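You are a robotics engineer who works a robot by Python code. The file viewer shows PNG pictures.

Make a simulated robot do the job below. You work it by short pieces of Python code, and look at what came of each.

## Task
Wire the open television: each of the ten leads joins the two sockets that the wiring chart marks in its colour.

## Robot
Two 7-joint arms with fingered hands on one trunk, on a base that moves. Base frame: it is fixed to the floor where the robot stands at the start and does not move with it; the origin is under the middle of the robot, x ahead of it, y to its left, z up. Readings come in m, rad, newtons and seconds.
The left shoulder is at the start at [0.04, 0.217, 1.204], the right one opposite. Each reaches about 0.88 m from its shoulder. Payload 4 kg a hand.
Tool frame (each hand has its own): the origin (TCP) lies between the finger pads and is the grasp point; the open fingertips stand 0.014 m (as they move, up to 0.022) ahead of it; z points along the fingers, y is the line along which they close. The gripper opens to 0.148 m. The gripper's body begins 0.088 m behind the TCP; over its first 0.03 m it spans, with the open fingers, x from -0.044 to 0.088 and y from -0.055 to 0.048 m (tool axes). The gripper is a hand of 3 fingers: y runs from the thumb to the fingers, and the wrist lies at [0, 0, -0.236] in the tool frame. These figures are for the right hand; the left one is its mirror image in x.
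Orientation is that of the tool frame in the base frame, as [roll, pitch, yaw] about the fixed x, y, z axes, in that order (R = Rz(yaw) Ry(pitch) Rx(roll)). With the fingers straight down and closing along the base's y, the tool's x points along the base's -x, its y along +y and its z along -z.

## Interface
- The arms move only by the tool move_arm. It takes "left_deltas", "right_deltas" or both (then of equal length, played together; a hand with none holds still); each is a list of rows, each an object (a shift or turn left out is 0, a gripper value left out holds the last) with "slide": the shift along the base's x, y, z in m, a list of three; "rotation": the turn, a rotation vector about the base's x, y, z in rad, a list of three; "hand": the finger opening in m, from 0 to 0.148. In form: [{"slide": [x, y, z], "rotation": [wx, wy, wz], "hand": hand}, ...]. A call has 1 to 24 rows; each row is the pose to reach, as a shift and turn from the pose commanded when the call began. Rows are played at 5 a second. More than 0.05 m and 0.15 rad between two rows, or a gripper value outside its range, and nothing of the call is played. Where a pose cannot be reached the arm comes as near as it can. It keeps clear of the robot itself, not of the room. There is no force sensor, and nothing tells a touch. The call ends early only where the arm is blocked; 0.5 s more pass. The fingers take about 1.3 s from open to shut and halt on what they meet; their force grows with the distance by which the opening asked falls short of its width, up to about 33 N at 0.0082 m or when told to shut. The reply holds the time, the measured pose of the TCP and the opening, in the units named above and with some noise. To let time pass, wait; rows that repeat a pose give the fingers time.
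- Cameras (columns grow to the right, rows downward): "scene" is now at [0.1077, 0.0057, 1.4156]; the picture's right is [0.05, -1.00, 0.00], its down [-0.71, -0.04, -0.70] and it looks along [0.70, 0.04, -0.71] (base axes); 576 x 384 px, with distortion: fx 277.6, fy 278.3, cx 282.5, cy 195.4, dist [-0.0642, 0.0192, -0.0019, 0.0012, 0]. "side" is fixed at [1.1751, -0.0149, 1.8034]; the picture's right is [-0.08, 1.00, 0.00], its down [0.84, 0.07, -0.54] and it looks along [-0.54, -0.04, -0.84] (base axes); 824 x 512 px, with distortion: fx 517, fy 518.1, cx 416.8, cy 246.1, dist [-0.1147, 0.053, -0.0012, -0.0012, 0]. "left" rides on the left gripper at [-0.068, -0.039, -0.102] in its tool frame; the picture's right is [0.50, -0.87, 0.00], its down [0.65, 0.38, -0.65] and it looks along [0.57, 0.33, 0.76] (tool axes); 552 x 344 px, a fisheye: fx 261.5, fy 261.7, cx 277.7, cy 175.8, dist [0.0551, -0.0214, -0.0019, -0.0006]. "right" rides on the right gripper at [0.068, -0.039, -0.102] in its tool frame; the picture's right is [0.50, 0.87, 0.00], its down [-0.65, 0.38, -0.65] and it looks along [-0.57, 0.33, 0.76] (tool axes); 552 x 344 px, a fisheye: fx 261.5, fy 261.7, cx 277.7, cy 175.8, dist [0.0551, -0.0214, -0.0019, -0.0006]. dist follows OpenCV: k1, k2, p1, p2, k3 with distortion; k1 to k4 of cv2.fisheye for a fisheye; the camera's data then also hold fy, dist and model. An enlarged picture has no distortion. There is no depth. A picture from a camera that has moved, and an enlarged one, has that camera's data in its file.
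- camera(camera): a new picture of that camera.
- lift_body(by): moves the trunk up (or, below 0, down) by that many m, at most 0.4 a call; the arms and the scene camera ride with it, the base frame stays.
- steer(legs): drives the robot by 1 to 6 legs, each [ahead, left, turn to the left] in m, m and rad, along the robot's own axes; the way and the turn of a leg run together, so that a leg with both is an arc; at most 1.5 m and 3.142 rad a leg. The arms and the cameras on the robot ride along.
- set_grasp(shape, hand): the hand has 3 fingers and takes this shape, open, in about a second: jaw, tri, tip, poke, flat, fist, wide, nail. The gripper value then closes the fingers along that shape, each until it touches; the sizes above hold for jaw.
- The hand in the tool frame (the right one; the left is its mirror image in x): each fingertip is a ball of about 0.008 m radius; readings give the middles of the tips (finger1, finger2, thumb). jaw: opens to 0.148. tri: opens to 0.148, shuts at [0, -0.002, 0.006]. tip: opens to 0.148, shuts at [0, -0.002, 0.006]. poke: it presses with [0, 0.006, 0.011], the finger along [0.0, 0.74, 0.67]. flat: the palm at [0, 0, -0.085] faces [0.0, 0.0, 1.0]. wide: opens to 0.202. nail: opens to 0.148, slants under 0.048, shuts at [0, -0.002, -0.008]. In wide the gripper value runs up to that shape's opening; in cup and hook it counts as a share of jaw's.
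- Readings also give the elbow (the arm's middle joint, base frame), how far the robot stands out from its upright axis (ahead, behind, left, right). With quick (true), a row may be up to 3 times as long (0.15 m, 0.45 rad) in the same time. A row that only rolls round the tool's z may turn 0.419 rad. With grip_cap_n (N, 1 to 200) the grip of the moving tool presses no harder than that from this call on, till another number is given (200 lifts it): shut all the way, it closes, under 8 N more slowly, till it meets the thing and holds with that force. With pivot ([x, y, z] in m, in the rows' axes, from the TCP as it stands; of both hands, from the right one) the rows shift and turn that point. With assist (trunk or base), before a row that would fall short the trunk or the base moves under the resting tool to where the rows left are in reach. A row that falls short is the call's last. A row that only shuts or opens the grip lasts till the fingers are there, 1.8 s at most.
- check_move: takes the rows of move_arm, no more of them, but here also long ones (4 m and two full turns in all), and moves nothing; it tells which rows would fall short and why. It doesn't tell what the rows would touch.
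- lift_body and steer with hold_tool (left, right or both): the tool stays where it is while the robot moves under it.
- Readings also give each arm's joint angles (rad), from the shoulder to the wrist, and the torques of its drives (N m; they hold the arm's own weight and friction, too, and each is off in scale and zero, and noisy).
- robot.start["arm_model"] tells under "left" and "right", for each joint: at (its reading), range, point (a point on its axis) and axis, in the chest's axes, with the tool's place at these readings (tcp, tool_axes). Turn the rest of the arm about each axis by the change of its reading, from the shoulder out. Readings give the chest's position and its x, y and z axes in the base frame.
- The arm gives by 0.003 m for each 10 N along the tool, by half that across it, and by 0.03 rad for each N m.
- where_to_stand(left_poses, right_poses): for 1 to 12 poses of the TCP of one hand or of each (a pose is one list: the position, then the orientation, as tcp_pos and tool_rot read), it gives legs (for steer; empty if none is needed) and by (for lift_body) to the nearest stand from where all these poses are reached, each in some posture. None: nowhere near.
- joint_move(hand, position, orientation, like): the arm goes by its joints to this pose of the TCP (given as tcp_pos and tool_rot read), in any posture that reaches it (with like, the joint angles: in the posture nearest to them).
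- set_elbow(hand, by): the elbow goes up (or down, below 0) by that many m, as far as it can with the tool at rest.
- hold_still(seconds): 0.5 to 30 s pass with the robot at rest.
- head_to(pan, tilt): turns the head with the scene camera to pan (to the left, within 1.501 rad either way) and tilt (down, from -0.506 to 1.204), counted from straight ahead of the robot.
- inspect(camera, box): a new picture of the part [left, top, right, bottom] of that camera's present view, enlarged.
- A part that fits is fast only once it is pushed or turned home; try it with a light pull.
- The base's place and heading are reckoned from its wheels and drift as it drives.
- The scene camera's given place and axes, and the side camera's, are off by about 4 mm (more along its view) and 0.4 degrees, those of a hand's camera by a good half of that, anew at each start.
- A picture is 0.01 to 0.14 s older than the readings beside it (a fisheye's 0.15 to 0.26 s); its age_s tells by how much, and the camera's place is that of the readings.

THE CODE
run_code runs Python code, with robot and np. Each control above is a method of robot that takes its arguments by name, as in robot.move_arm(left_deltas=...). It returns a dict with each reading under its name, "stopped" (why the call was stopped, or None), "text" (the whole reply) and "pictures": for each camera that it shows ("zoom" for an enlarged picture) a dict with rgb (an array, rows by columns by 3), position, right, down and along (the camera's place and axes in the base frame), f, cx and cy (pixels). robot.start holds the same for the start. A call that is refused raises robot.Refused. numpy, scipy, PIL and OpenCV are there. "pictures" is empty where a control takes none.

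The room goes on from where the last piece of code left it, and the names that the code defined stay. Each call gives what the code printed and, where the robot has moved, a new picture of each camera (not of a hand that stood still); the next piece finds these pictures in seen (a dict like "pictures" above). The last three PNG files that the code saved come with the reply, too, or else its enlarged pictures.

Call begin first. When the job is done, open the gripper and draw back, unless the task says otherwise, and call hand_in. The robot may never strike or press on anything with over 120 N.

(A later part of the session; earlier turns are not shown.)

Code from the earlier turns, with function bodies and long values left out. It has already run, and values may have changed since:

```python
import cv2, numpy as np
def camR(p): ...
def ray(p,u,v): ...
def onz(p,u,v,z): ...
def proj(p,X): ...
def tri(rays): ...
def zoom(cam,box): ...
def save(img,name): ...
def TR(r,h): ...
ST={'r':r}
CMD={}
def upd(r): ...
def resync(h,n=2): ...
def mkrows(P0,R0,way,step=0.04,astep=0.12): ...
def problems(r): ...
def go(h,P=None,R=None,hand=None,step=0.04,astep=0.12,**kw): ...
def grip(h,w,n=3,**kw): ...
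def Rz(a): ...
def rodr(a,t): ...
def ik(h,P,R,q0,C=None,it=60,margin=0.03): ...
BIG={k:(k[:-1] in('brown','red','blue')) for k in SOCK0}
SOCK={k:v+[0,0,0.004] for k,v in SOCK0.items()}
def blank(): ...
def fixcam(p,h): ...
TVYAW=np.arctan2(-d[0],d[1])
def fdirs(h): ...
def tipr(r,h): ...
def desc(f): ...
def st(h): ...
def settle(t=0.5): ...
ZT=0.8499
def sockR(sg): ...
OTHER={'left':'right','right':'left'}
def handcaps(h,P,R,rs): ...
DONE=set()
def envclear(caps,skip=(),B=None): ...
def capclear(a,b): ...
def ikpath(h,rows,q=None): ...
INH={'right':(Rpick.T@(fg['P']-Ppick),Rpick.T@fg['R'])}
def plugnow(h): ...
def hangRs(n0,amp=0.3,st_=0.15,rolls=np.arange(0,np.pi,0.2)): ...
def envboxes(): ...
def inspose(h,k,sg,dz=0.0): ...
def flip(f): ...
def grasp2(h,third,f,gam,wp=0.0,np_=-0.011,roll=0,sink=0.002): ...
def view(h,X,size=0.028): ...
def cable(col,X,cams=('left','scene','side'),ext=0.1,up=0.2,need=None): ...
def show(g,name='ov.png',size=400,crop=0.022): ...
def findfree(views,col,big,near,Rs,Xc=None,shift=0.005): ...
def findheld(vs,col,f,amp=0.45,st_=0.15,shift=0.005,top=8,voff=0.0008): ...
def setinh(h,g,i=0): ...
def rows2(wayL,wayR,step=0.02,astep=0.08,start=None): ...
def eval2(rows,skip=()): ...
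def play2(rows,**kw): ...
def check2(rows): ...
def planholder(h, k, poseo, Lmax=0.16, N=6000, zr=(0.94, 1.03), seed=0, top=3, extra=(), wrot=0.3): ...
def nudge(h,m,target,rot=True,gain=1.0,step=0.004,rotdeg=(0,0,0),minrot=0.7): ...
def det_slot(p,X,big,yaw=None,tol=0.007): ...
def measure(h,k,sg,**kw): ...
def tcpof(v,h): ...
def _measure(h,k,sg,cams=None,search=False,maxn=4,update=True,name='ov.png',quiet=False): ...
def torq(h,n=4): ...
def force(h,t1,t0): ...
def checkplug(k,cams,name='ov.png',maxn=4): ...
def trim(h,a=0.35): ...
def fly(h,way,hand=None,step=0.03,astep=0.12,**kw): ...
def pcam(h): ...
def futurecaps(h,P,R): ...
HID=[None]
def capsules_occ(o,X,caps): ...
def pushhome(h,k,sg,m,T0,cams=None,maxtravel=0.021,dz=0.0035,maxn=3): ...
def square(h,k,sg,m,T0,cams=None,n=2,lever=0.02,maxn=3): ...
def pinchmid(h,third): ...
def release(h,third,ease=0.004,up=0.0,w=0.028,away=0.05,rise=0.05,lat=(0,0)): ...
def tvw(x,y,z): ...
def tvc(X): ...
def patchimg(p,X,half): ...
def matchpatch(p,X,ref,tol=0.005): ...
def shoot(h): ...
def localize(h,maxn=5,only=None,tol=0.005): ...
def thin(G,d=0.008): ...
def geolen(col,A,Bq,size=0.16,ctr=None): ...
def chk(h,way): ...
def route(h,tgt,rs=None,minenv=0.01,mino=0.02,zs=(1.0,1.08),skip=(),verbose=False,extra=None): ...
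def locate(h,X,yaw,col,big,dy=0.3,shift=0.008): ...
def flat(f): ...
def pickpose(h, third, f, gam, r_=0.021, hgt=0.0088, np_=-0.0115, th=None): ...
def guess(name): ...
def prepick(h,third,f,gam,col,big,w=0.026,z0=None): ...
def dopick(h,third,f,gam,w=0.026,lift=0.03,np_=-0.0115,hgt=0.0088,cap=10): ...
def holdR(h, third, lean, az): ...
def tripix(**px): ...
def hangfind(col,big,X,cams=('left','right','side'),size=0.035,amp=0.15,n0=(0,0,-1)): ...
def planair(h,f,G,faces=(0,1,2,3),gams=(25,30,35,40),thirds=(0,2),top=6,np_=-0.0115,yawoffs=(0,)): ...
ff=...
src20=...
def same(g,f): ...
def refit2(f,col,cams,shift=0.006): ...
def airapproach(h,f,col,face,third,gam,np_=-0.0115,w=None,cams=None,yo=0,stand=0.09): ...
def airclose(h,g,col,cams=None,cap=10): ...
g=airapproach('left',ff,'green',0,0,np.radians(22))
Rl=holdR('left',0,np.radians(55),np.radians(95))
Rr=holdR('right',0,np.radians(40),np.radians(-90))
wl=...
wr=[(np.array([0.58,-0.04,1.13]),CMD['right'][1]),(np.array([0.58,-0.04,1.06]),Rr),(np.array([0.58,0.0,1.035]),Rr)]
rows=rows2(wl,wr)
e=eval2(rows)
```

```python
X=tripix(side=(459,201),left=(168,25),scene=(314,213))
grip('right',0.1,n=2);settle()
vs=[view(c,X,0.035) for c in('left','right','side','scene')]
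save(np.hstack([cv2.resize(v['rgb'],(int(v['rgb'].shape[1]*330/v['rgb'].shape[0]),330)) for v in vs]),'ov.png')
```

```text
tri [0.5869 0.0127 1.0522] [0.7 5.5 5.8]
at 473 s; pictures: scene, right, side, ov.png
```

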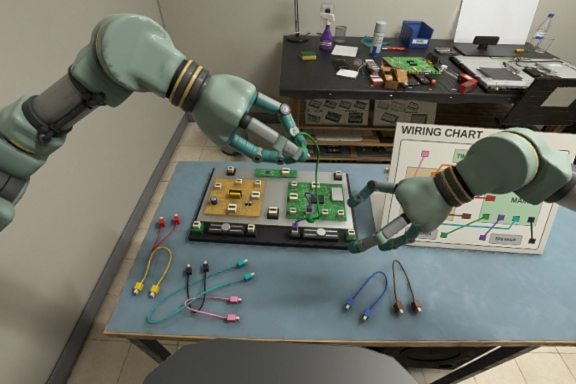

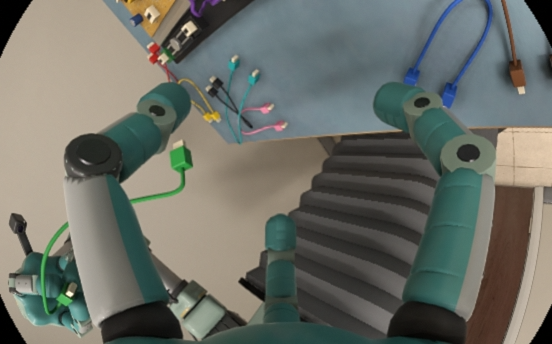

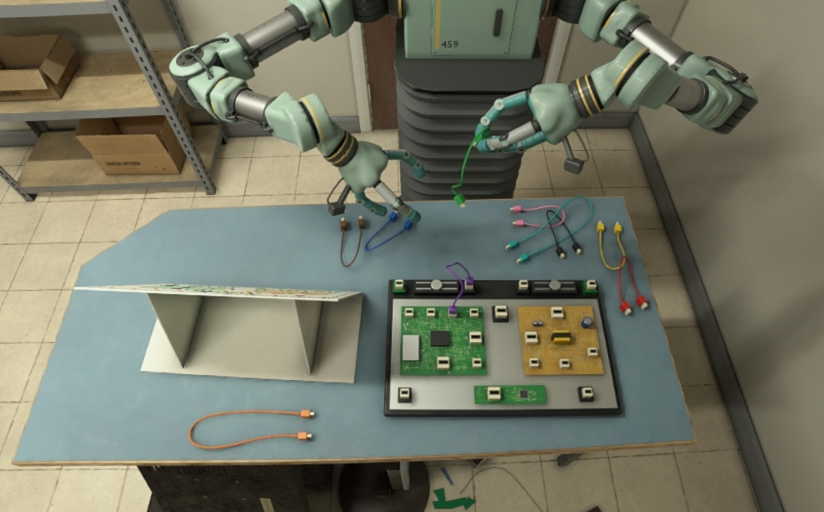

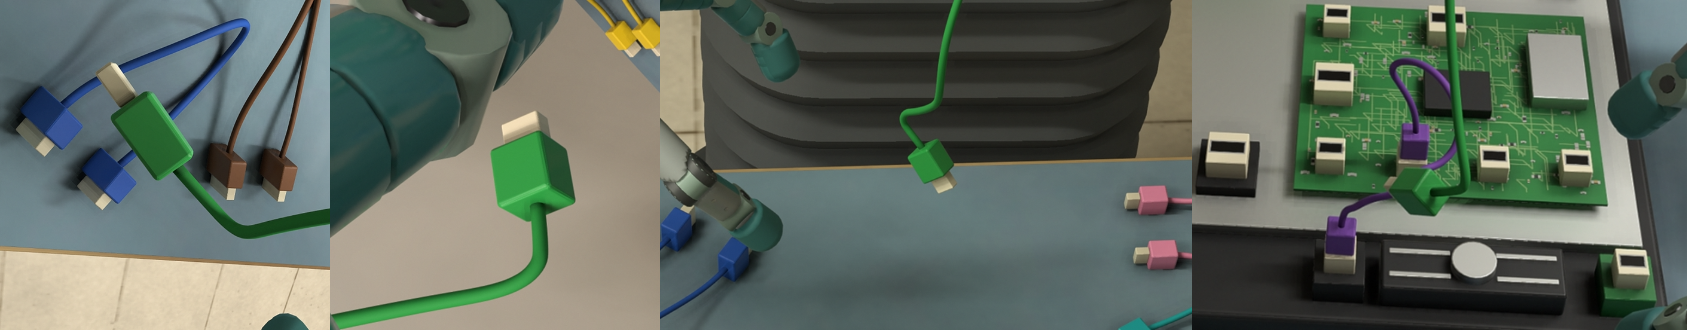

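```python
s=552/330
tip,e1=tri([ray(vs[0],108*s,67*s),ray(vs[1],192*s,118*s)]);bk,e2=tri([ray(vs[0],183*s,168*s),ray(vs[1],208*s,205*s)]);n=(tip-bk)/np.linalg.norm(tip-bk);print(tip,bk,n,e1,e2)
ff=findfree(vs[:2],'green',False,None,hangRs(n,0.15),Xc=bk+n*0.008);ff['views']=vs[:2];print(desc(ff),ff['R'][:,0]);show(ff,size=330)
G=thin(cable('green',ff['P'],cams=('left','scene','side','right'),ext=0.07,up=0.2,need=3));print(np.round((G-ff['P'])*1000).astype(int).tolist(),plugnow('left')[0]-ff['P'])
o=planair('right',ff,G,faces=(1,3),gams=(15,25,35))
```

```text
[0.5905 0.0233 1.0385] [0.5783 0.0079 1.0538] [ 0.488   0.6188 -0.6156] [0.0005495512762092797, 0.0005495512762092555] [0.0006855537171134152, 0.0006855537171133189]
P [0.5857 0.0203 1.0439] n [ 0.5022  0.5821 -0.6395] w [-0.1557 -0.6666 -0.729 ] inl 150/156 rms 0.036 [ 0.8506 -0.4656  0.2442]
[[-10, -21, 29], [-2, -21, 40], [13, -22, 58], [18, -21, 65], [21, -21, 70], [-13, -19, 17], [-9, -17, 9], [-7, -19, 35], [-10, -16, 20], [-4, -16, 2], [-2, -14, 11], [0, -15, 46], [4, -18, 16], [-10, -14, 34], [-7, -13, 39], [7, -13, 55], [11, -12, 61], [18, -12, 70], [-11, -11, 9], [-8, -10, 1], [-6, -10, 16], [-1, -10, -3], [-1, -8, 5], [5, -7, 5], [-4, -8, 45], [-3, -6, 12], [13, -8, 65], [22, -9, 78], [25, -7, 141], [27, -8, 86], [29, -7, 132], [30, -8, 94], [33, -8, 104], [33, -8, 119], [34, -7, 128], [-6, -4, -3], [2, -4, -1], [7, -8, 58], [16, -4, 154], [22, -4, 148], [30, -4, 139], [35, -6, 112], [-13, -4, 7], [-9, -3, 14], [-6, -2, 5], [-5, -2, 18], [34, -6, 97], [1, 0, 5], [10, -4, 144], [33, -3, 133], [-4, 2, 11], [-4, 0, -3], [10, -1, 156], [15, 1, 160], [21, 1, 153], [25, -1, 145], [30, 0, 142], [-8, 3, 5], [-3, 4, 3], [9, 5, 169], [-5, 6, 12], [-1, 6, 8], [5, 4, 16], [6, 8, 175], [8, 4, 20], [16, 7, 165], [-10,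 9, 158], [-11, 12, 164], [-3, 11, 158], [31, 12, 138], [-4, 15, 164], [-1, 13, 182], [5, 14, 179], [11, 13, 173], [-13, 17, 169], [-10, 18, 160], [-7, 18, 170], [30, 18, 144], [-13, 20, 175], [-1, 20, 184], [-2, 19, 165], [7, 20, 178], [-7, 22, 164], [28, 20, 148], [-13, 23, 163], [-15, 25, 173], [-8, 25, 169], [-5, 25, 183], [4, 25, 180], [-11, 28, 177], [-2, 27, 167], [-6, 30, 174], [23, 29, 162], [0, 29, 184], [-8, 31, 181], [-1, 32, 168]] [-0.007   0.0154  0.1493]
{'face': 3, 'third': 0, 'gam': 15, 'yo': 0, 'az': -29, 'cable': 0.013, 'other': 0.047, 'mg': np.float64(0.22), 'q7': np.float64(-0.55), 'q6': np.float64(1.17)}
{'face': 3, 'third': 0, 'gam': 25, 'yo': 0, 'az': -29, 'cable': 0.01, 'other': 0.054, 'mg': np.float64(0.37), 'q7': np.float64(-0.83), 'q6': np.float64(1.11)}
{'face': 3, 'third': 0, 'gam': 35, 'yo': 0, 'az': -29, 'cable': 0.007, 'other': 0.06, 'mg': np.float64(0.53), 'q7': np.float64(-1.13), 'q6': np.float64(1.18)}
{'face': 3, 'third': 2, 'gam': 15, 'yo': 0, 'az': -29, 'cable': 0.013, 'other': 0.063, 'mg': np.float64(0.22), 'q7': np.float64(1.55), 'q6': np.float64(1.17)}
{'face': 3, 'third': 2, 'gam': 25, 'yo': 0, 'az': -29, 'cable': 0.01, 'other': 0.061, 'mg': np.float64(0.37), 'q7': np.float64(1.26), 'q6': np.float64(1.11)}
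{'face': 3, 'third': 2, 'gam': 35, 'yo': 0, 'az': -29, 'cable': 0.007, 'other': 0.06, 'mg': np.float64(0.53), 'q7': np.float64(0.96), 'q6': np.float64(1.21)}
at 473 s; pictures: ov.png
```

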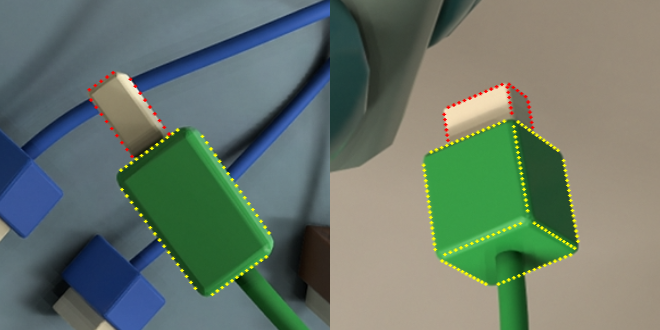

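```python
src21=r'''
def airapproach(h,f,col,face,third,gam,np_=-0.0115,w=None,cams=None,yo=0,stand=0.09,adir=None,mid=0.03):
    cams=cams or (h,OTHER[h]);th=f['D'][face%2];w=w or th+0.022
    def pose(g):
        gt=dict(g);gt['R']=Rz(yo)@g['R']
        if 'views' in g and g['views'][0]['h']==h: gt['P']=g['P']+0.5*g['offs'][0]
        return grasp2(h,third,gt,gam,np_=np_,roll=face*np.pi/2)
    P,R=pose(f);u=(f['R']@Rz(face*np.pi/2))[:,1] if adir is None else np.array(adir)/np.linalg.norm(adir)
    grip(h,w,n=2,grip_cap_n=10)
    way=route(h,(P+u*stand,R),rs=0.026,zs=(1.05,))
    if way is None: return None
    if not fly(h,way+[(P+u*mid,R)],step=0.02): return None
    settle(1.0);trim(h,0.5);g=refit2(f,col,cams)
    P,R=pose(g);go(h,P,R,step=0.006);settle(1.0);trim(h,0.4)
    for i in range(3):
        g=refit2(g,col,cams);P,R=pose(g);Pv,Rv=tcpof(g['views'][0],h);Pm=(TR(ST['r'],h)[0]+Pv)/2
        e=(g['R']@Rz(face*np.pi/2)).T@(Pm-P)*1000;print('pinch error (side, out, down)',np.round(e,1))
        if (abs(e[0])<2.5 and abs(e[1])<1.6 and abs(e[2])<1.6) or i==2 or g['inl']<0.7*g['n']: break
        go(h,CMD[h][0]+(P-Pm),step=0.004);settle(1.0)
    show(g,size=330);g['e']=e;return g
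def cableway(h,f,G,face,third,gam,adir,stand=0.08,w=0.036):
    cc=[(g,g,0.002) for g in G[np.linalg.norm(G-f['P'],axis=1)>0.03]];P,R=grasp2(h,third,f,gam,np_=-0.0115,roll=face*np.pi/2);u=np.array(adir)/np.linalg.norm(adir)
    return [round(capclear(handcaps(h,P+u*s,R,w/2+0.008),cc),3) for s in np.arange(0,stand+1e-6,0.01)]
def instest(h,k,f,face,third,gam,sg):
    g=dict(f);g['P']=SOCK[k];g['R']=sockR(sg);P,R=grasp2(h,third,g,gam,np_=-0.0105,roll=face*np.pi/2)
    q0=np.array(ST['r'][h+'_joint angles']);res=[]
    for dq in(0,2.1,-2.1):
        qq=q0.copy();qq[6]=np.clip(qq[6]+dq,-2.9,2.9);q,ok=ik(h,P,R,qq)
        if ok:res.append(q)
    th=f['D'][face%2];rs=[0.006 if i==third else (th/2+0.006)/0.866 for i in range(3)]
    print(k,sg,'third az',round(np.degrees(np.arctan2(*(R@fdirs(h)[third])[1::-1]))),envclear(handcaps(h,P,R,rs),skip=(k,)),np.round(res[0],2) if res else 'no ik');return P,R
'''
exec(src21)
gam=np.radians(12)
for sg in(1,-1): instest('right','green1',ff,3,2,gam,sg)
t,w,n=ff['R'].T
for ad in(-n,-n+0.5*w,-n+w-0.5*t,w-0.5*t): print(cableway('right',ff,G,3,2,gam,ad))
```

```text
green1 1 third az -176 (0.0009, 'plug_purple1') [ 1.59  0.12 -1.91  1.31 -2.07  1.39 -2.29]
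green1 -1 third az 4 (0.0009, 'plug_purple1') no ik
[0.014, 0.009, 0.005, 0.006, 0.012, 0.016, 0.023, 0.031, 0.04]
[0.014, 0.008, 0.002, 0.003, 0.008, 0.015, 0.024, 0.034, 0.043]
[0.014, 0.011, 0.01, 0.013, 0.018, 0.025, 0.033, 0.042, 0.052]
[0.014, 0.015, 0.017, 0.02, 0.026, 0.031, 0.038, 0.046, 0.054]
at 473 s; pictures: none, as the robot has not moved
```

```python
g=airapproach('right',ff,'green',3,2,gam,adir=-n+w-0.5*t,stand=0.06,mid=0.025)
st('right')
```

```text
no route
right tcp [0.5789, -0.0903, 1.0363] q [1.333, 1.028, -1.295, 2.108, -1.682, 1.25, 0.209] elbow [0.4333, -0.4818, 1.1885] w 0.0323 tips r [0.0204 0.021  0.022 ]
at 475 s; pictures: scene, right, side
```

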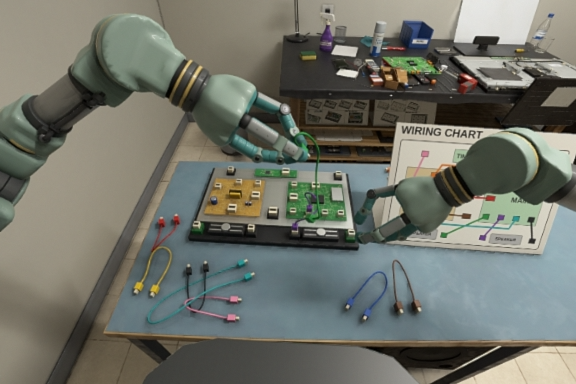

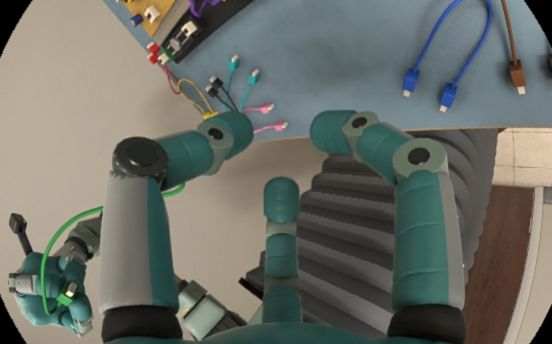

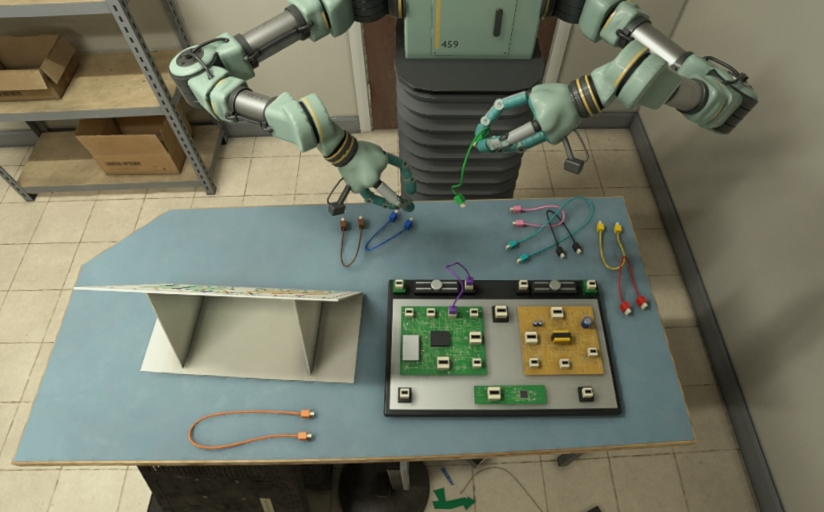

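```python
P,R=grasp2('right',2,ff,gam,np_=-0.0115,roll=3*np.pi/2);ad=(-n+w-0.5*t);ad/=np.linalg.norm(ad)
route('right',(P+ad*0.06,R),rs=0.026,zs=(),verbose=True)
d=np.array([0.06,0.04,0.01])
fly('left',[(CMD['left'][0]+d,CMD['left'][1])],step=0.008);settle(2.5)
f1=dict(ff);f1['P']=ff['P']+d;f1=refit2(f1,'green',('left','side'));show(f1,size=330)
```

```text
1 {'ik': False, 'env': (0.1204, 'chartbk'), 'other': 0.1052, 'arm': (0.2188, 'chartbk'), 'q': array([ 1.22,  0.95, -1.23,  2.48, -2.35,  1.19,  1.61])}
no route
P [0.6415 0.0579 1.0525] n [ 0.4646  0.5848 -0.665 ] w [-0.1506 -0.6878 -0.7101] inl 119/161 rms 0.046 [ 0.1  0.   0.3 -0.1 -0.  -0.3]
at 480 s; pictures: scene, left, side, ov.png
```

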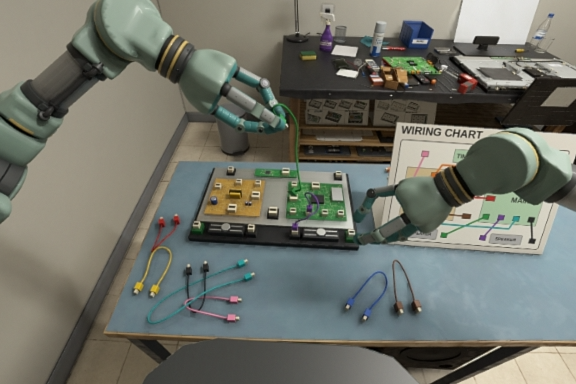

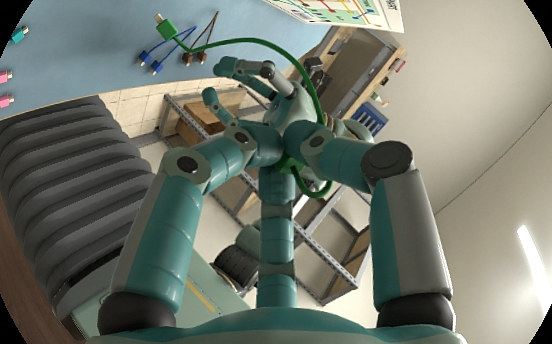

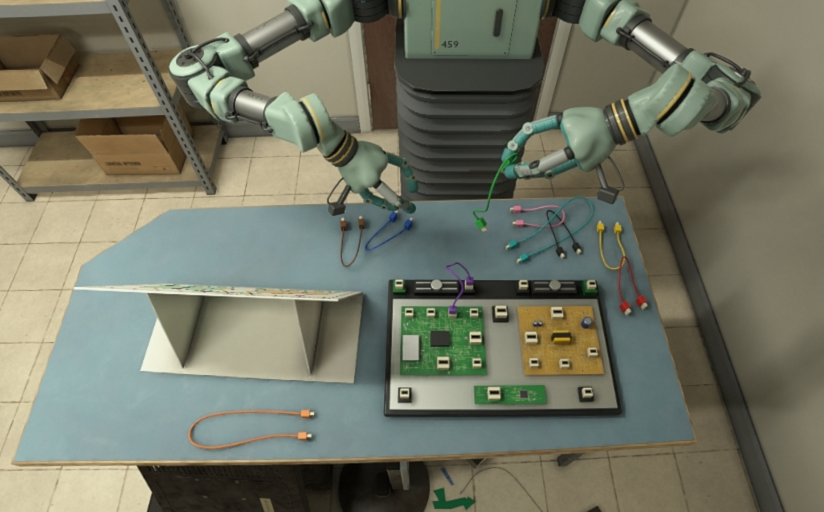

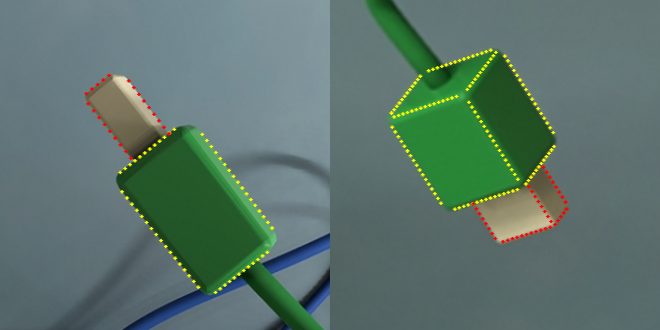

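```python
g=airapproach('right',f1,'green',3,2,gam,adir=ad,stand=0.06,mid=0.025)
st('right')
```

```text
route 1 {'ik': True, 'env': (0.1153, 'chartbk'), 'other': 0.1093, 'arm': (0.2131, 'chartbk'), 'q': array([ 1.3 ,  0.8 , -1.26,  2.25, -2.24,  1.21,  1.49])}
P [0.6455 0.0612 1.0506] n [ 0.4732  0.6007 -0.6444] w [-0.1208 -0.6804 -0.7228] inl 108/111 rms 0.030 [-1.1 -0.6  0.3  1.1  0.6 -0.3]
P [0.6459 0.0617 1.05  ] n [ 0.4752  0.6005 -0.6431] w [-0.1198 -0.68   -0.7234] inl 126/130 rms 0.031 [-0.6  0.1 -0.2  0.6 -0.1  0.2]
pinch error (side, out, down) [-0.6  1.  -0.5]
right tcp [0.6461, 0.047, 1.0623] q [1.326, 0.665, -1.264, 2.079, -2.246, 1.19, 1.421] elbow [0.5143, -0.3801, 1.1685] w 0.0352 tips r [0.0255 0.0263 0.0258]
at 487 s; pictures: scene, right, side, ov.png
```

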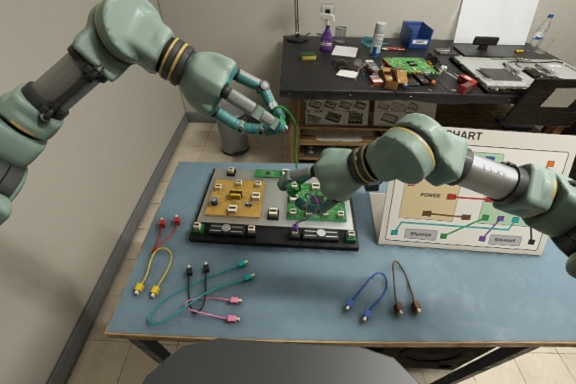

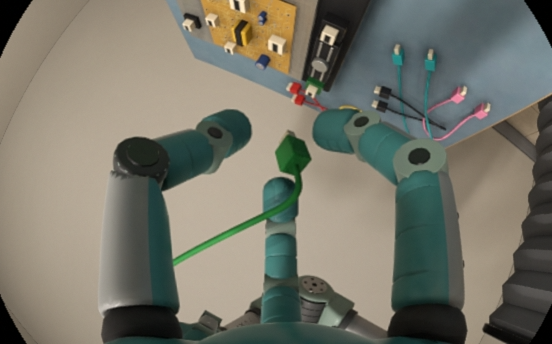

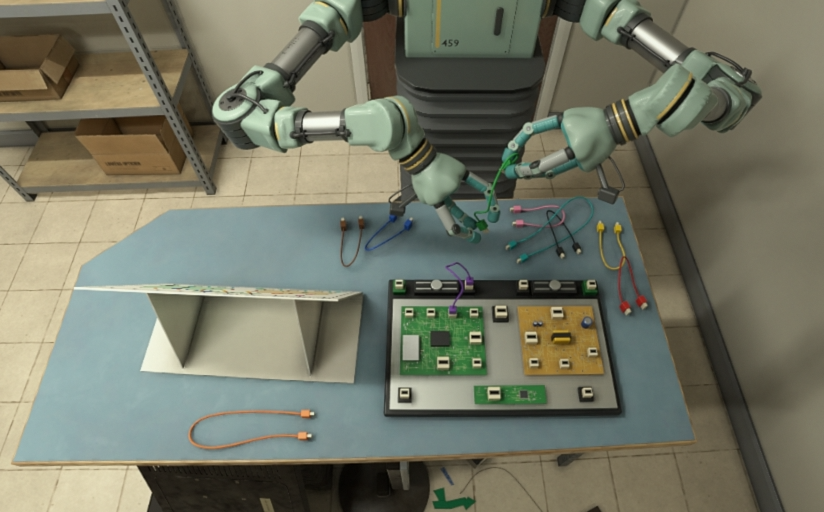

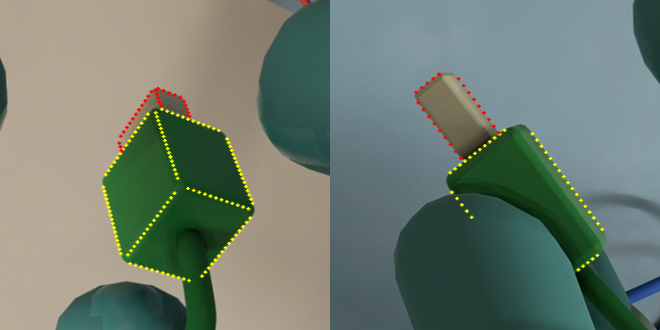

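```python
gh=airclose('right',g,'green',cams=('right','left','side'))
p=fixcam(robot.camera(camera='scene')['pictures']['scene'],'scene')
print(ST['r']['robot x, y, heading'],ST['r']['chest position'],ST['r']['stands out'])
print([onz(p,u,v,ZT) for u,v in((110,333),(300,335),(560,340))])
```

```text
0.0053
P [0.6471 0.0607 1.05  ] n [ 0.4609  0.6047 -0.6495] w [-0.1228 -0.6814 -0.7215] inl 97/132 rms 0.055 [-0.0343  0.4196 -0.1328  1.0304  0.0597 -0.3681 -0.9426 -0.5215  0.5033]
z in plug [-0.1913  0.0003  0.9815] tips [[1.3, 13.2, -11.6], [1.8, -11.7, -12.1], [12.4, -0.2, -11.0]]
[0.1409, 0.009, 0.091] [0.1456, 0.0105, 1.2315] [0.601, 0.276, 0.503, 0.49]
[array([0.3804, 0.4016, 0.8499]), array([0.4378, 0.01  , 0.8499]), array([ 0.4928, -0.5286,  0.8499])]
at 490 s; pictures: scene, right, side, ov.png
```

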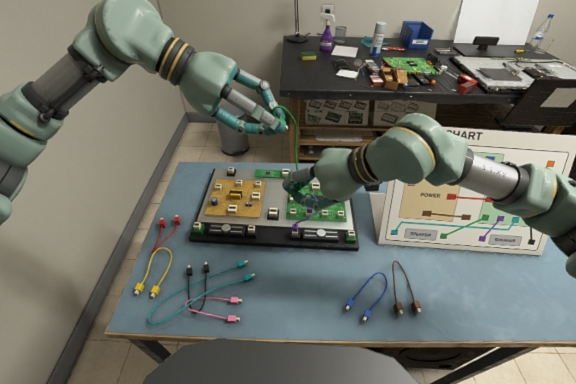

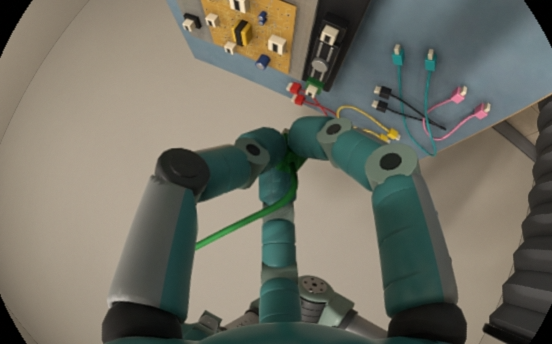

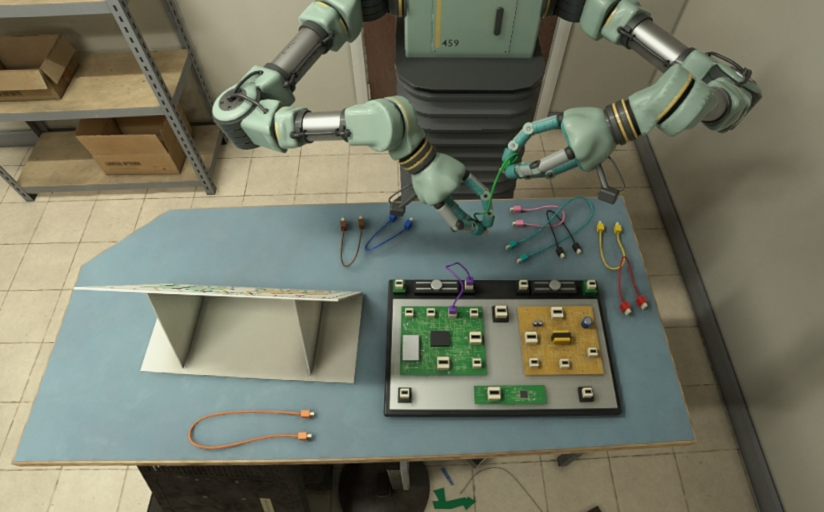

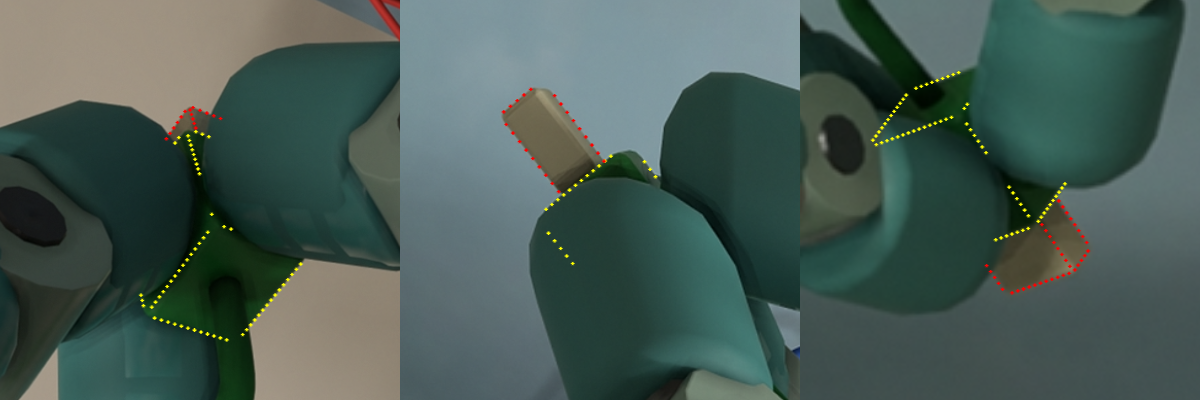

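```python
src22=r'''
MAP=[np.eye(3),np.zeros(3)]
_fixcam=fixcam
def fixcam(p,h):
    q=_fixcam(p,h)
    if h=='side':
        q['position']=MAP[0]@q['position']+MAP[1];q['right'],q['down'],q['along']=(MAP[0]@camR(q)).T
    return q
_envboxes=envboxes
def envboxes():
    return [(n,MAP[0]@c+MAP[1],MAP[0]@R,hf) if n in('table','chart','chartbk') else (n,c,R,hf) for n,c,R,hf in _envboxes()]
def shiftmap(yaw,t,c):
    # map -> reading frame: X' = Rz(yaw)(X-c)+c+t
    global TVYAW
    Rm=Rz(yaw);tt=c+t-Rm@c
    for k in SOCK: SOCK[k]=Rm@SOCK[k]+tt
    TVYAW+=yaw;MAP[1]=Rm@MAP[1]+tt;MAP[0]=Rm@MAP[0]
def rebase(hs=('left','right'),tol=0.01):
    A=[];Bq=[]
    for h in hs:
        L=localize(h,5,tol=tol);print(h,L['ks'],round(L['rms'],3),L['x']*1000)
        if len(L['ks'])>=3 and L['rms']<0.12:
            for k in L['ks']:
                X=SOCK[k] if isinstance(k,str) else tvw(*k,883.2);A.append(X);Bq.append(L['dR'].T@(X-L['c']-L['t'])+L['c'])
    if not A: print('no fix');return
    A=np.array(A);Bq=np.array(Bq);c=A.mean(0);t=Bq.mean(0)-c;t[2]=0;a=A-c;b=Bq-Bq.mean(0)
    yaw=np.sum(a[:,0]*b[:,1]-a[:,1]*b[:,0])/np.sum(a[:,:2]**2);print('map shift',t*1000,yaw*1000);shiftmap(yaw,t,c)
def scenebase(tol=0.012):
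    # register with the head camera
    p=fixcam(robot.camera(camera='scene')['pictures']['scene'],'scene');H,W=p['rgb'].shape[:2];A=[];Bq=[]
    for k in SOCK:
        if k in DONE: continue
        u,v=proj(p,SOCK[k])
        if not(W/12<u<W*11/12 and H/12<v<H*11/12): continue
        z=fixcam(zoom('scene',[u-W/12,v-H/12,u+W/12,v+H/12]),'scene');b=det_slot(z,SOCK[k],BIG[k],tol=tol)
        if b: A.append(SOCK[k]);Bq.append(b['W'])
    print(len(A),np.median(np.array(Bq)-np.array(A),0)*1000 if A else '');return A,Bq
def drive(legs,**kw):
    r=upd(robot.steer(legs=legs,**kw));print(r['stopped'],problems(r),r['robot x, y, heading'],r['chest position'])
    resync('left');resync('right');return r
'''
exec(src22)
drive([[0.042,0.0,0.0],[0,0,0.02]])
rebase();blank()
for sg in(1,-1):
    P,R=inspose('right','green1',sg);print(sg,np.degrees(np.arctan2(*(R@fdirs('right')[2])[1::-1])),envclear(handcaps('right',P,R,tipr(ST['r'],'right')),skip=('green1',)),ikpath('right',mkrows(*CMD['right'],[(P,R)],0.1,0.3))[1])
```

```text
None [] [0.1815, 0.015, 0.112] [0.1866, 0.0137, 1.2319]
left [] -1 [0. 0. 0. 0. 0. 0.]
right ['green2', 'brown1', 'orange1', 'teal2', 'pink1'] 0.043 [-0.1549  0.6792  0.0014 -1.686  -1.8623 -1.2161]
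map shift [-0.369 -0.344  0.   ] 1.2166424242627878
1 -175.3407565690861 (0.0035, 'plug_purple1') False
-1 4.659243430913925 (0.0026, 'plug_purple1') True
at 494 s; pictures: scene, right, left, side, blank.png
```

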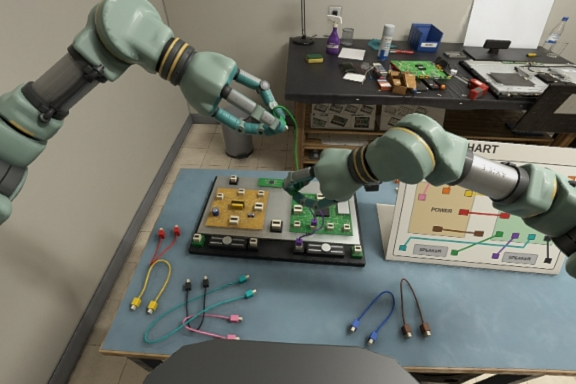

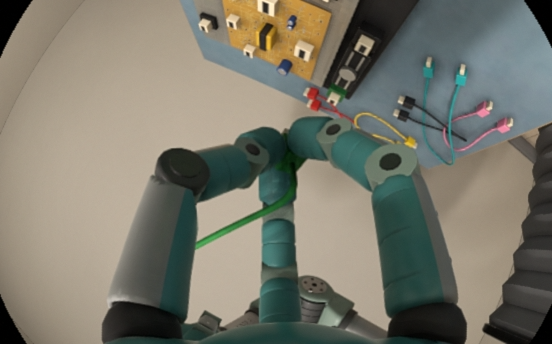

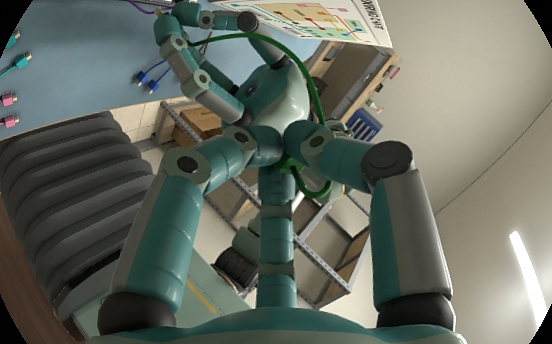

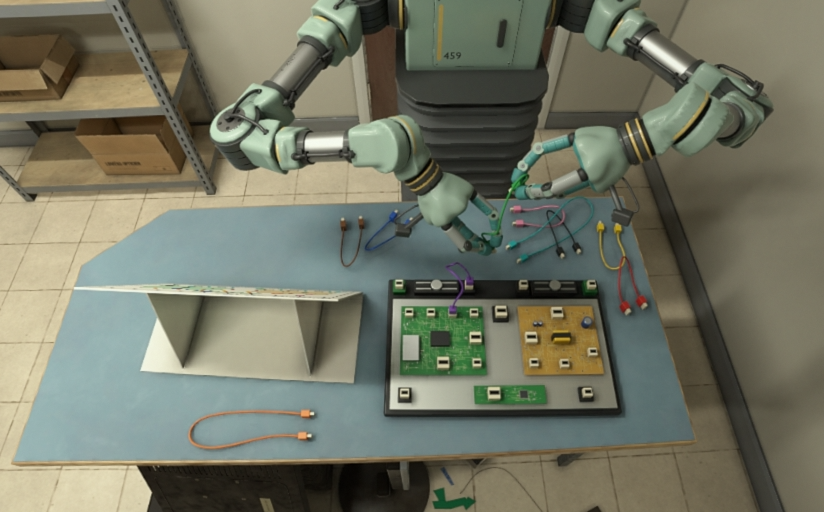

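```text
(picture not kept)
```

```python
Pi,Ri=inspose('right','green1',-1,0.016)
H=planholder('left','green1',(Pi,Ri),N=25000,Lmax=0.15,zr=(0.95,1.04),wrot=0.15)
Pl,Rl=H[0]
wr=[(Pi+[0,0.035,0.09],Ri),(Pi+[0,0.03,0.02],Ri),(Pi,Ri)]
wl=[(Pl+[0,0.03,0.1],Rl),(Pl+[0,0.03,0.02],Rl),(Pl,Rl)]
rows=rows2(wl,wr,step=0.012);print(eval2(rows));print(check2(rows)[0])
```

```text
holder [0.6656 0.1398 0.9509] [-0.2042 -0.6461 -0.7354] vis 0.0081 el 24 dist 0.20 [ 1.2433  0.5995 -1.3515  1.4221 -1.5897  1.5569 -0.1562]
holder [0.6944 0.1505 0.964 ] [ 0.0393 -0.8637 -0.5025] vis 0.0101 el 17 dist 0.22 [ 1.0097  0.6984 -1.0958  1.4544 -1.4098  1.2884 -0.2025]
holder [0.6471 0.116  0.9543] [ 0.0883 -0.7502 -0.6553] vis 0.0095 el 20 dist 0.21 [ 1.0474  0.7511 -1.206   1.8124 -1.7049  1.1189  0.5459]
{'env': (0.0147, 'plug_purple1'), 'hands': 0.0162, 'dist': 0.154, 'arm': (0.132, 'chart'), 'body': 0.228, 'ikleft': True, 'qleft': array([ 1.24,  0.6 , -1.35,  1.42, -1.59,  1.56, -0.16]), 'ikright': True, 'qright': array([ 1.54,  0.04, -1.82,  0.91, -1.85,  1.79,  0.31])}
every row is in reach
at 494 s; pictures: scene, side
```

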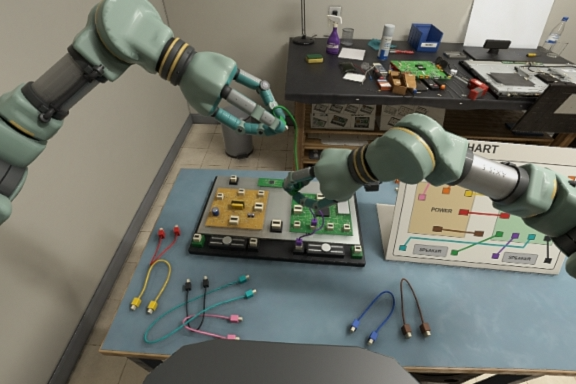

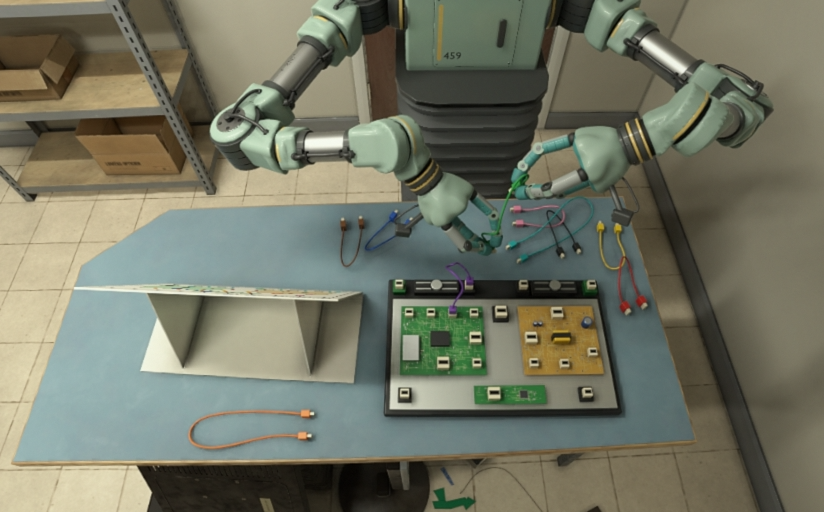

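```python
wl=[(Pl+[0.0,0.05,0.1],Rl),(Pl+[0,0.03,0.02],Rl),(Pl,Rl)]
rows=rows2(wl,wr,step=0.012);e=eval2(rows);print(e['hands'],e['dist'])
play2(rows);settle(1.0);trim('left');trim('right');st('right')
h,k,sg='right','green1',-1
m=measure(h,k,sg,search=True)
```

```text
0.0261 0.155
right tcp [0.7404, 0.0586, 0.9309] q [1.552, 0.066, -1.801, 0.972, -1.866, 1.787, 0.347] elbow [0.6063, -0.1535, 1.2185] w 0.005 tips r [0.0133 0.0122 0.0065]
P [0.734  0.0578 0.9137] n [-0.0017 -0.0082 -1.0001] w [ 0.0656 -0.9978  0.008 ] inl 49/59 rms 0.051 [-0.0126 -0.0074 -0.009   0.0145  0.0044  0.0114]
tip [ 1.01 -0.92  9.94] rot [-0.5  0.1 -0.6] inl 49/59 offs 0.01 in hand [ 0.6  -1.3   0.97] [-0.3  0.4 -0.6] creep 2.4 [4, 3]
at 503 s; pictures: scene, right, left, side, ov.png
```

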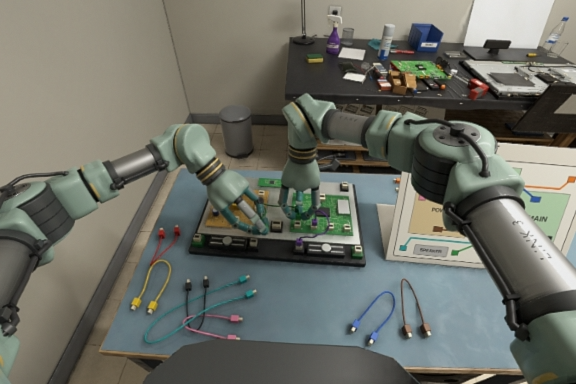

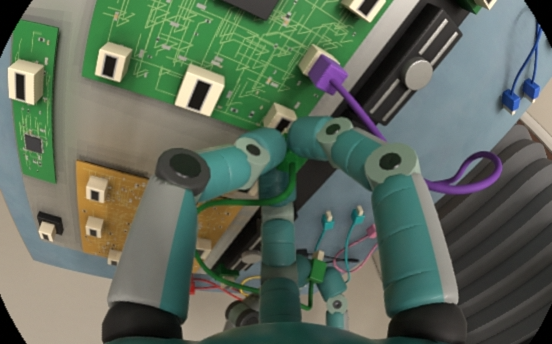

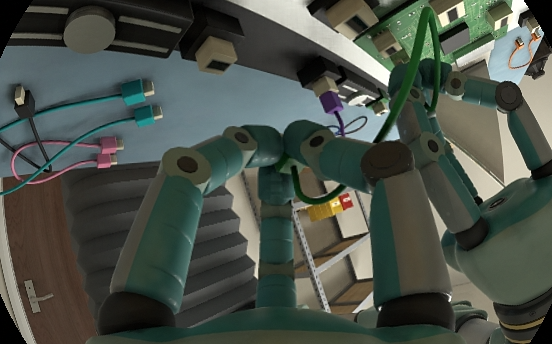

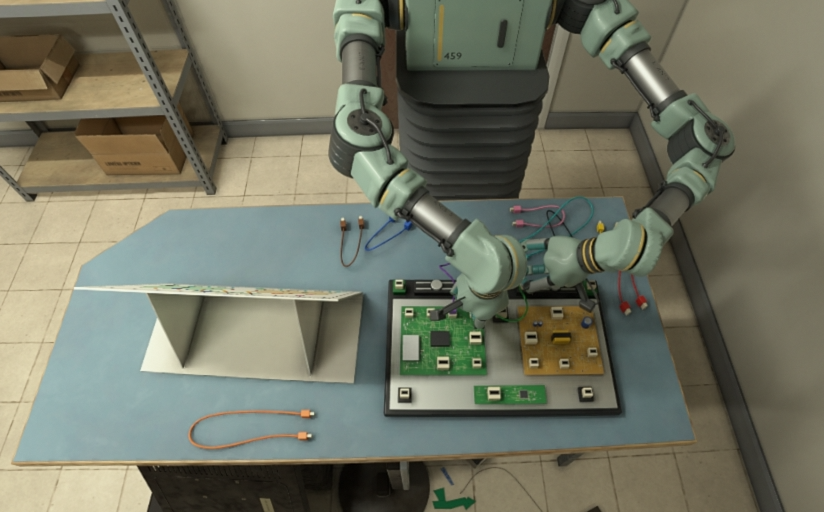

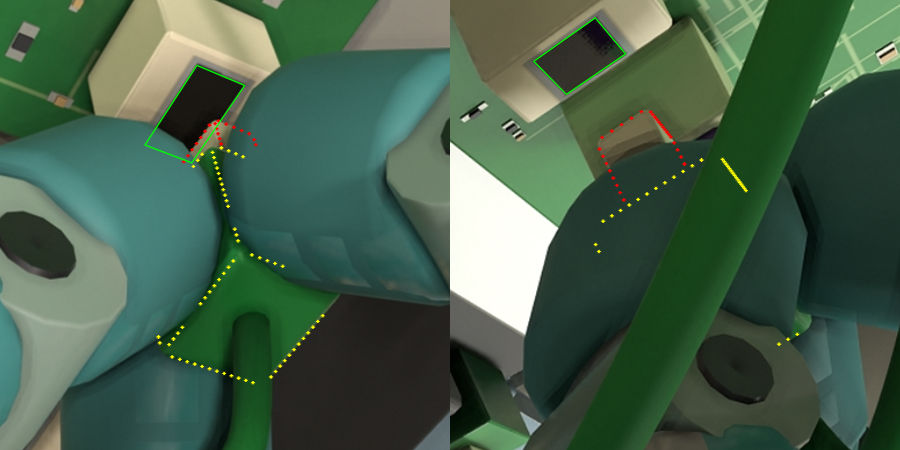

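```python
src23=r'''
def measure(h,k,sg,**kw):
    old=INH[h];g=_measure(h,k,sg,**kw)
    if g['inl']<0.72*g['n'] and not kw.get('search'):
        INH[h]=old;kw['search']=True;g=_measure(h,k,sg,**kw)
    return g
def enter(h,k,sg,m,cams=None,tries=3):
    for t_ in range(tries):
        HID[0]=None
        nudge(h,m,[0,0,3.0]);m=measure(h,k,sg,cams=cams)
        for i in range(3):
            if np.abs(m['e'][:2]).max()<0.7 and m['e'][2]<5:break
            nudge(h,m,[0,0,2.5],gain=0.8,rot=False);m=measure(h,k,sg,cams=cams)
        T0=torq(h,3);HID[0]=k
        nudge(h,m,[0,0,-3.2],rot=False,step=0.001,gain=1.0);m=measure(h,k,sg,cams=cams,update=False);F=force(h,torq(h,2),T0);print('  F',F)
        if m['e'][2]<-0.9 and np.abs(m['e'][:2]).max()<0.9: print('entered');return m,T0,True
        if t_<tries-1:
            HID[0]=None;go(h,CMD[h][0]+[0,0,0.006],step=0.002);settle(0.7);m=measure(h,k,sg,cams=cams)
    HID[0]=None;return m,T0,False
'''
exec(src23)
m,T0,ok=enter(h,k,sg,m,tries=2)
if ok: m,F=pushhome(h,k,sg,m,T0)
```

```text
tip [-0.18 -0.22  3.31] rot [0.  0.2 0.3] inl 54/63 offs 0.02 in hand [-0.03  0.   -0.04] [-0.2 -0.1  0.1] creep 1.2 [4, 2]
tip [-0.1  -0.89 -1.32] rot [-1.6  0.7  1.2] inl 40/47 offs 0.03 in hand [ 0.18 -0.71  0.73] [-1.6  0.5  0.9] creep 1.5 [4, 2]
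  F [ 0.2 -0.6  3.5]
entered
tip [ 0.08 -0.57 -3.01] rot [-0.9  1.7  0.8] inl 40/45 offs 0.02 in hand [-0.06 -0.57  1.22] [-0.9  1.5  0.6] creep 1.0 [3, 3]
  travel 3.5 F [ 0.5 -0.5  7.3]
tip [-0.22 -0.6  -7.  ] rot [-0.5  1.9  1.3] inl 31/38 offs 0.01 in hand [-0.5   0.37 -0.3 ] [0.3 0.3 0.4] creep 2.4 [3, 3]
  travel 7.0 F [0.6 0.9 7.2]
tip [-0.55 -0.45 -8.71] rot [-1.1  0.9  0.9] inl 32/35 offs 0.05 in hand [-0.02  0.08 -0.18] [-0.4 -1.  -0.3] creep 1.9 [3, 3]
  travel 10.2 F [ 1.1 -0.2  9. ]
at 518 s; pictures: scene, right, side, ov.png
```

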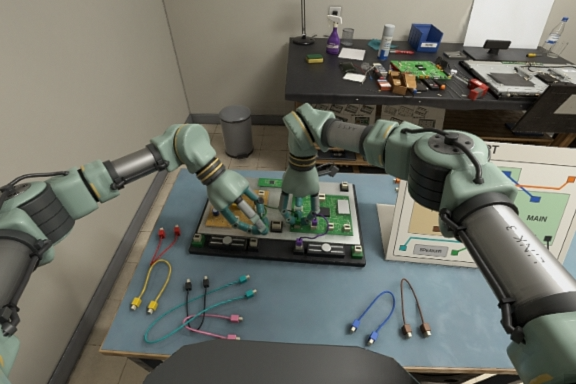

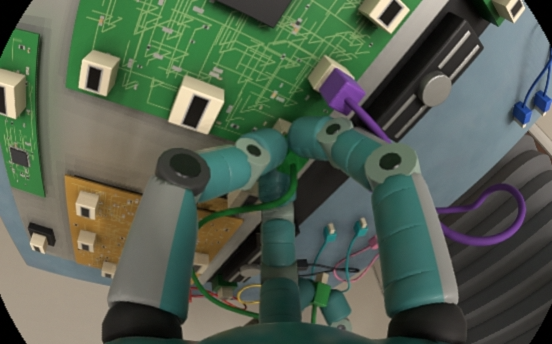

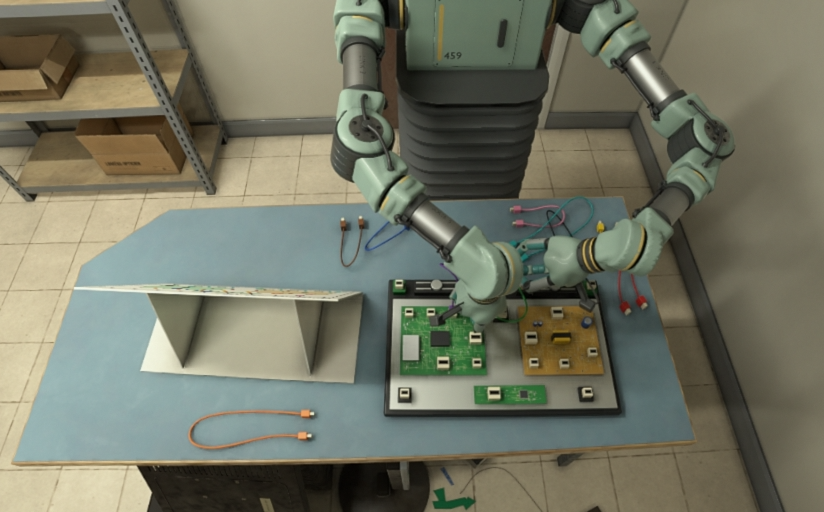

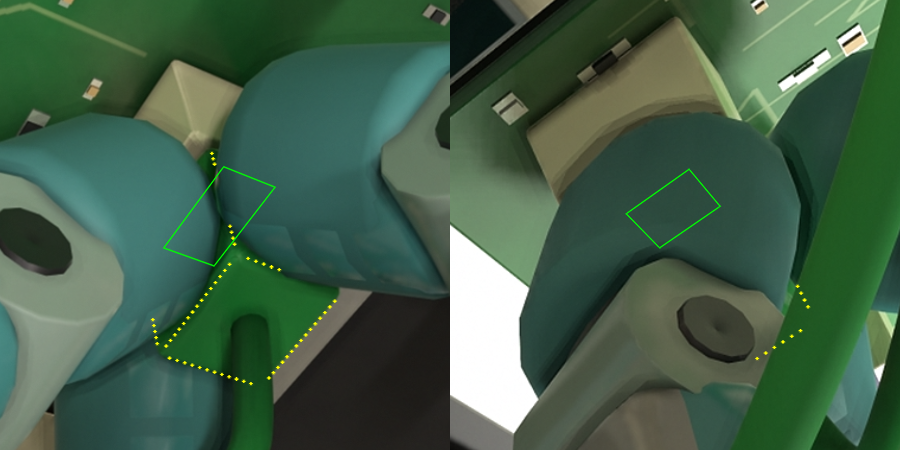

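```python
src24=r'''
def finish(h,k,T0,w,extra=0.0015,ease=0.0055,rise=0.07,side=(0,0),up=0.0,third=2):
    go(h,CMD[h][0]+[0,0,-extra],step=0.001);settle();print('last push',force(h,torq(h,2),T0))
    go(h,CMD[h][0]+[0,0,ease],step=0.002)
    if up:
        pm=pinchmid(h,third);Pc,Rc=CMD[h];u=Rc@fdirs(h)[third];u[2]=0;u/=np.linalg.norm(u)
        grip(h,w-0.013,n=3);dR=rodr(np.cross(u,[0,0,1]),up);piv=Pc+Rc@pm
        go(h,piv+dR@(Pc-piv),dR@Rc,step=0.003,astep=0.05)
    grip(h,w,n=4);s=np.r_[side,0.0]
    go(h,CMD[h][0]+[0,0,0.016],step=0.005);go(h,CMD[h][0]+s*0.3+[0,0,0.01],hand=w+0.012,step=0.008)
    go(h,CMD[h][0]+s*0.7+[0,0,rise-0.026],step=0.012);settle();trim(h,0.5);DONE.add(k);INH.pop(h,None)
'''
exec(src24)
finish('right','green1',T0,0.026,rise=0.085)
g=checkplug('green1',('left','right'))
```

```text
last push [ 0.3 -2.5 11.6]
green1 gap 0.21 mm [ 0.01  0.02 -7.99] [0.7 0.3 0.8] inl 126/134
at 527 s; pictures: scene, right, side, ov.png
```

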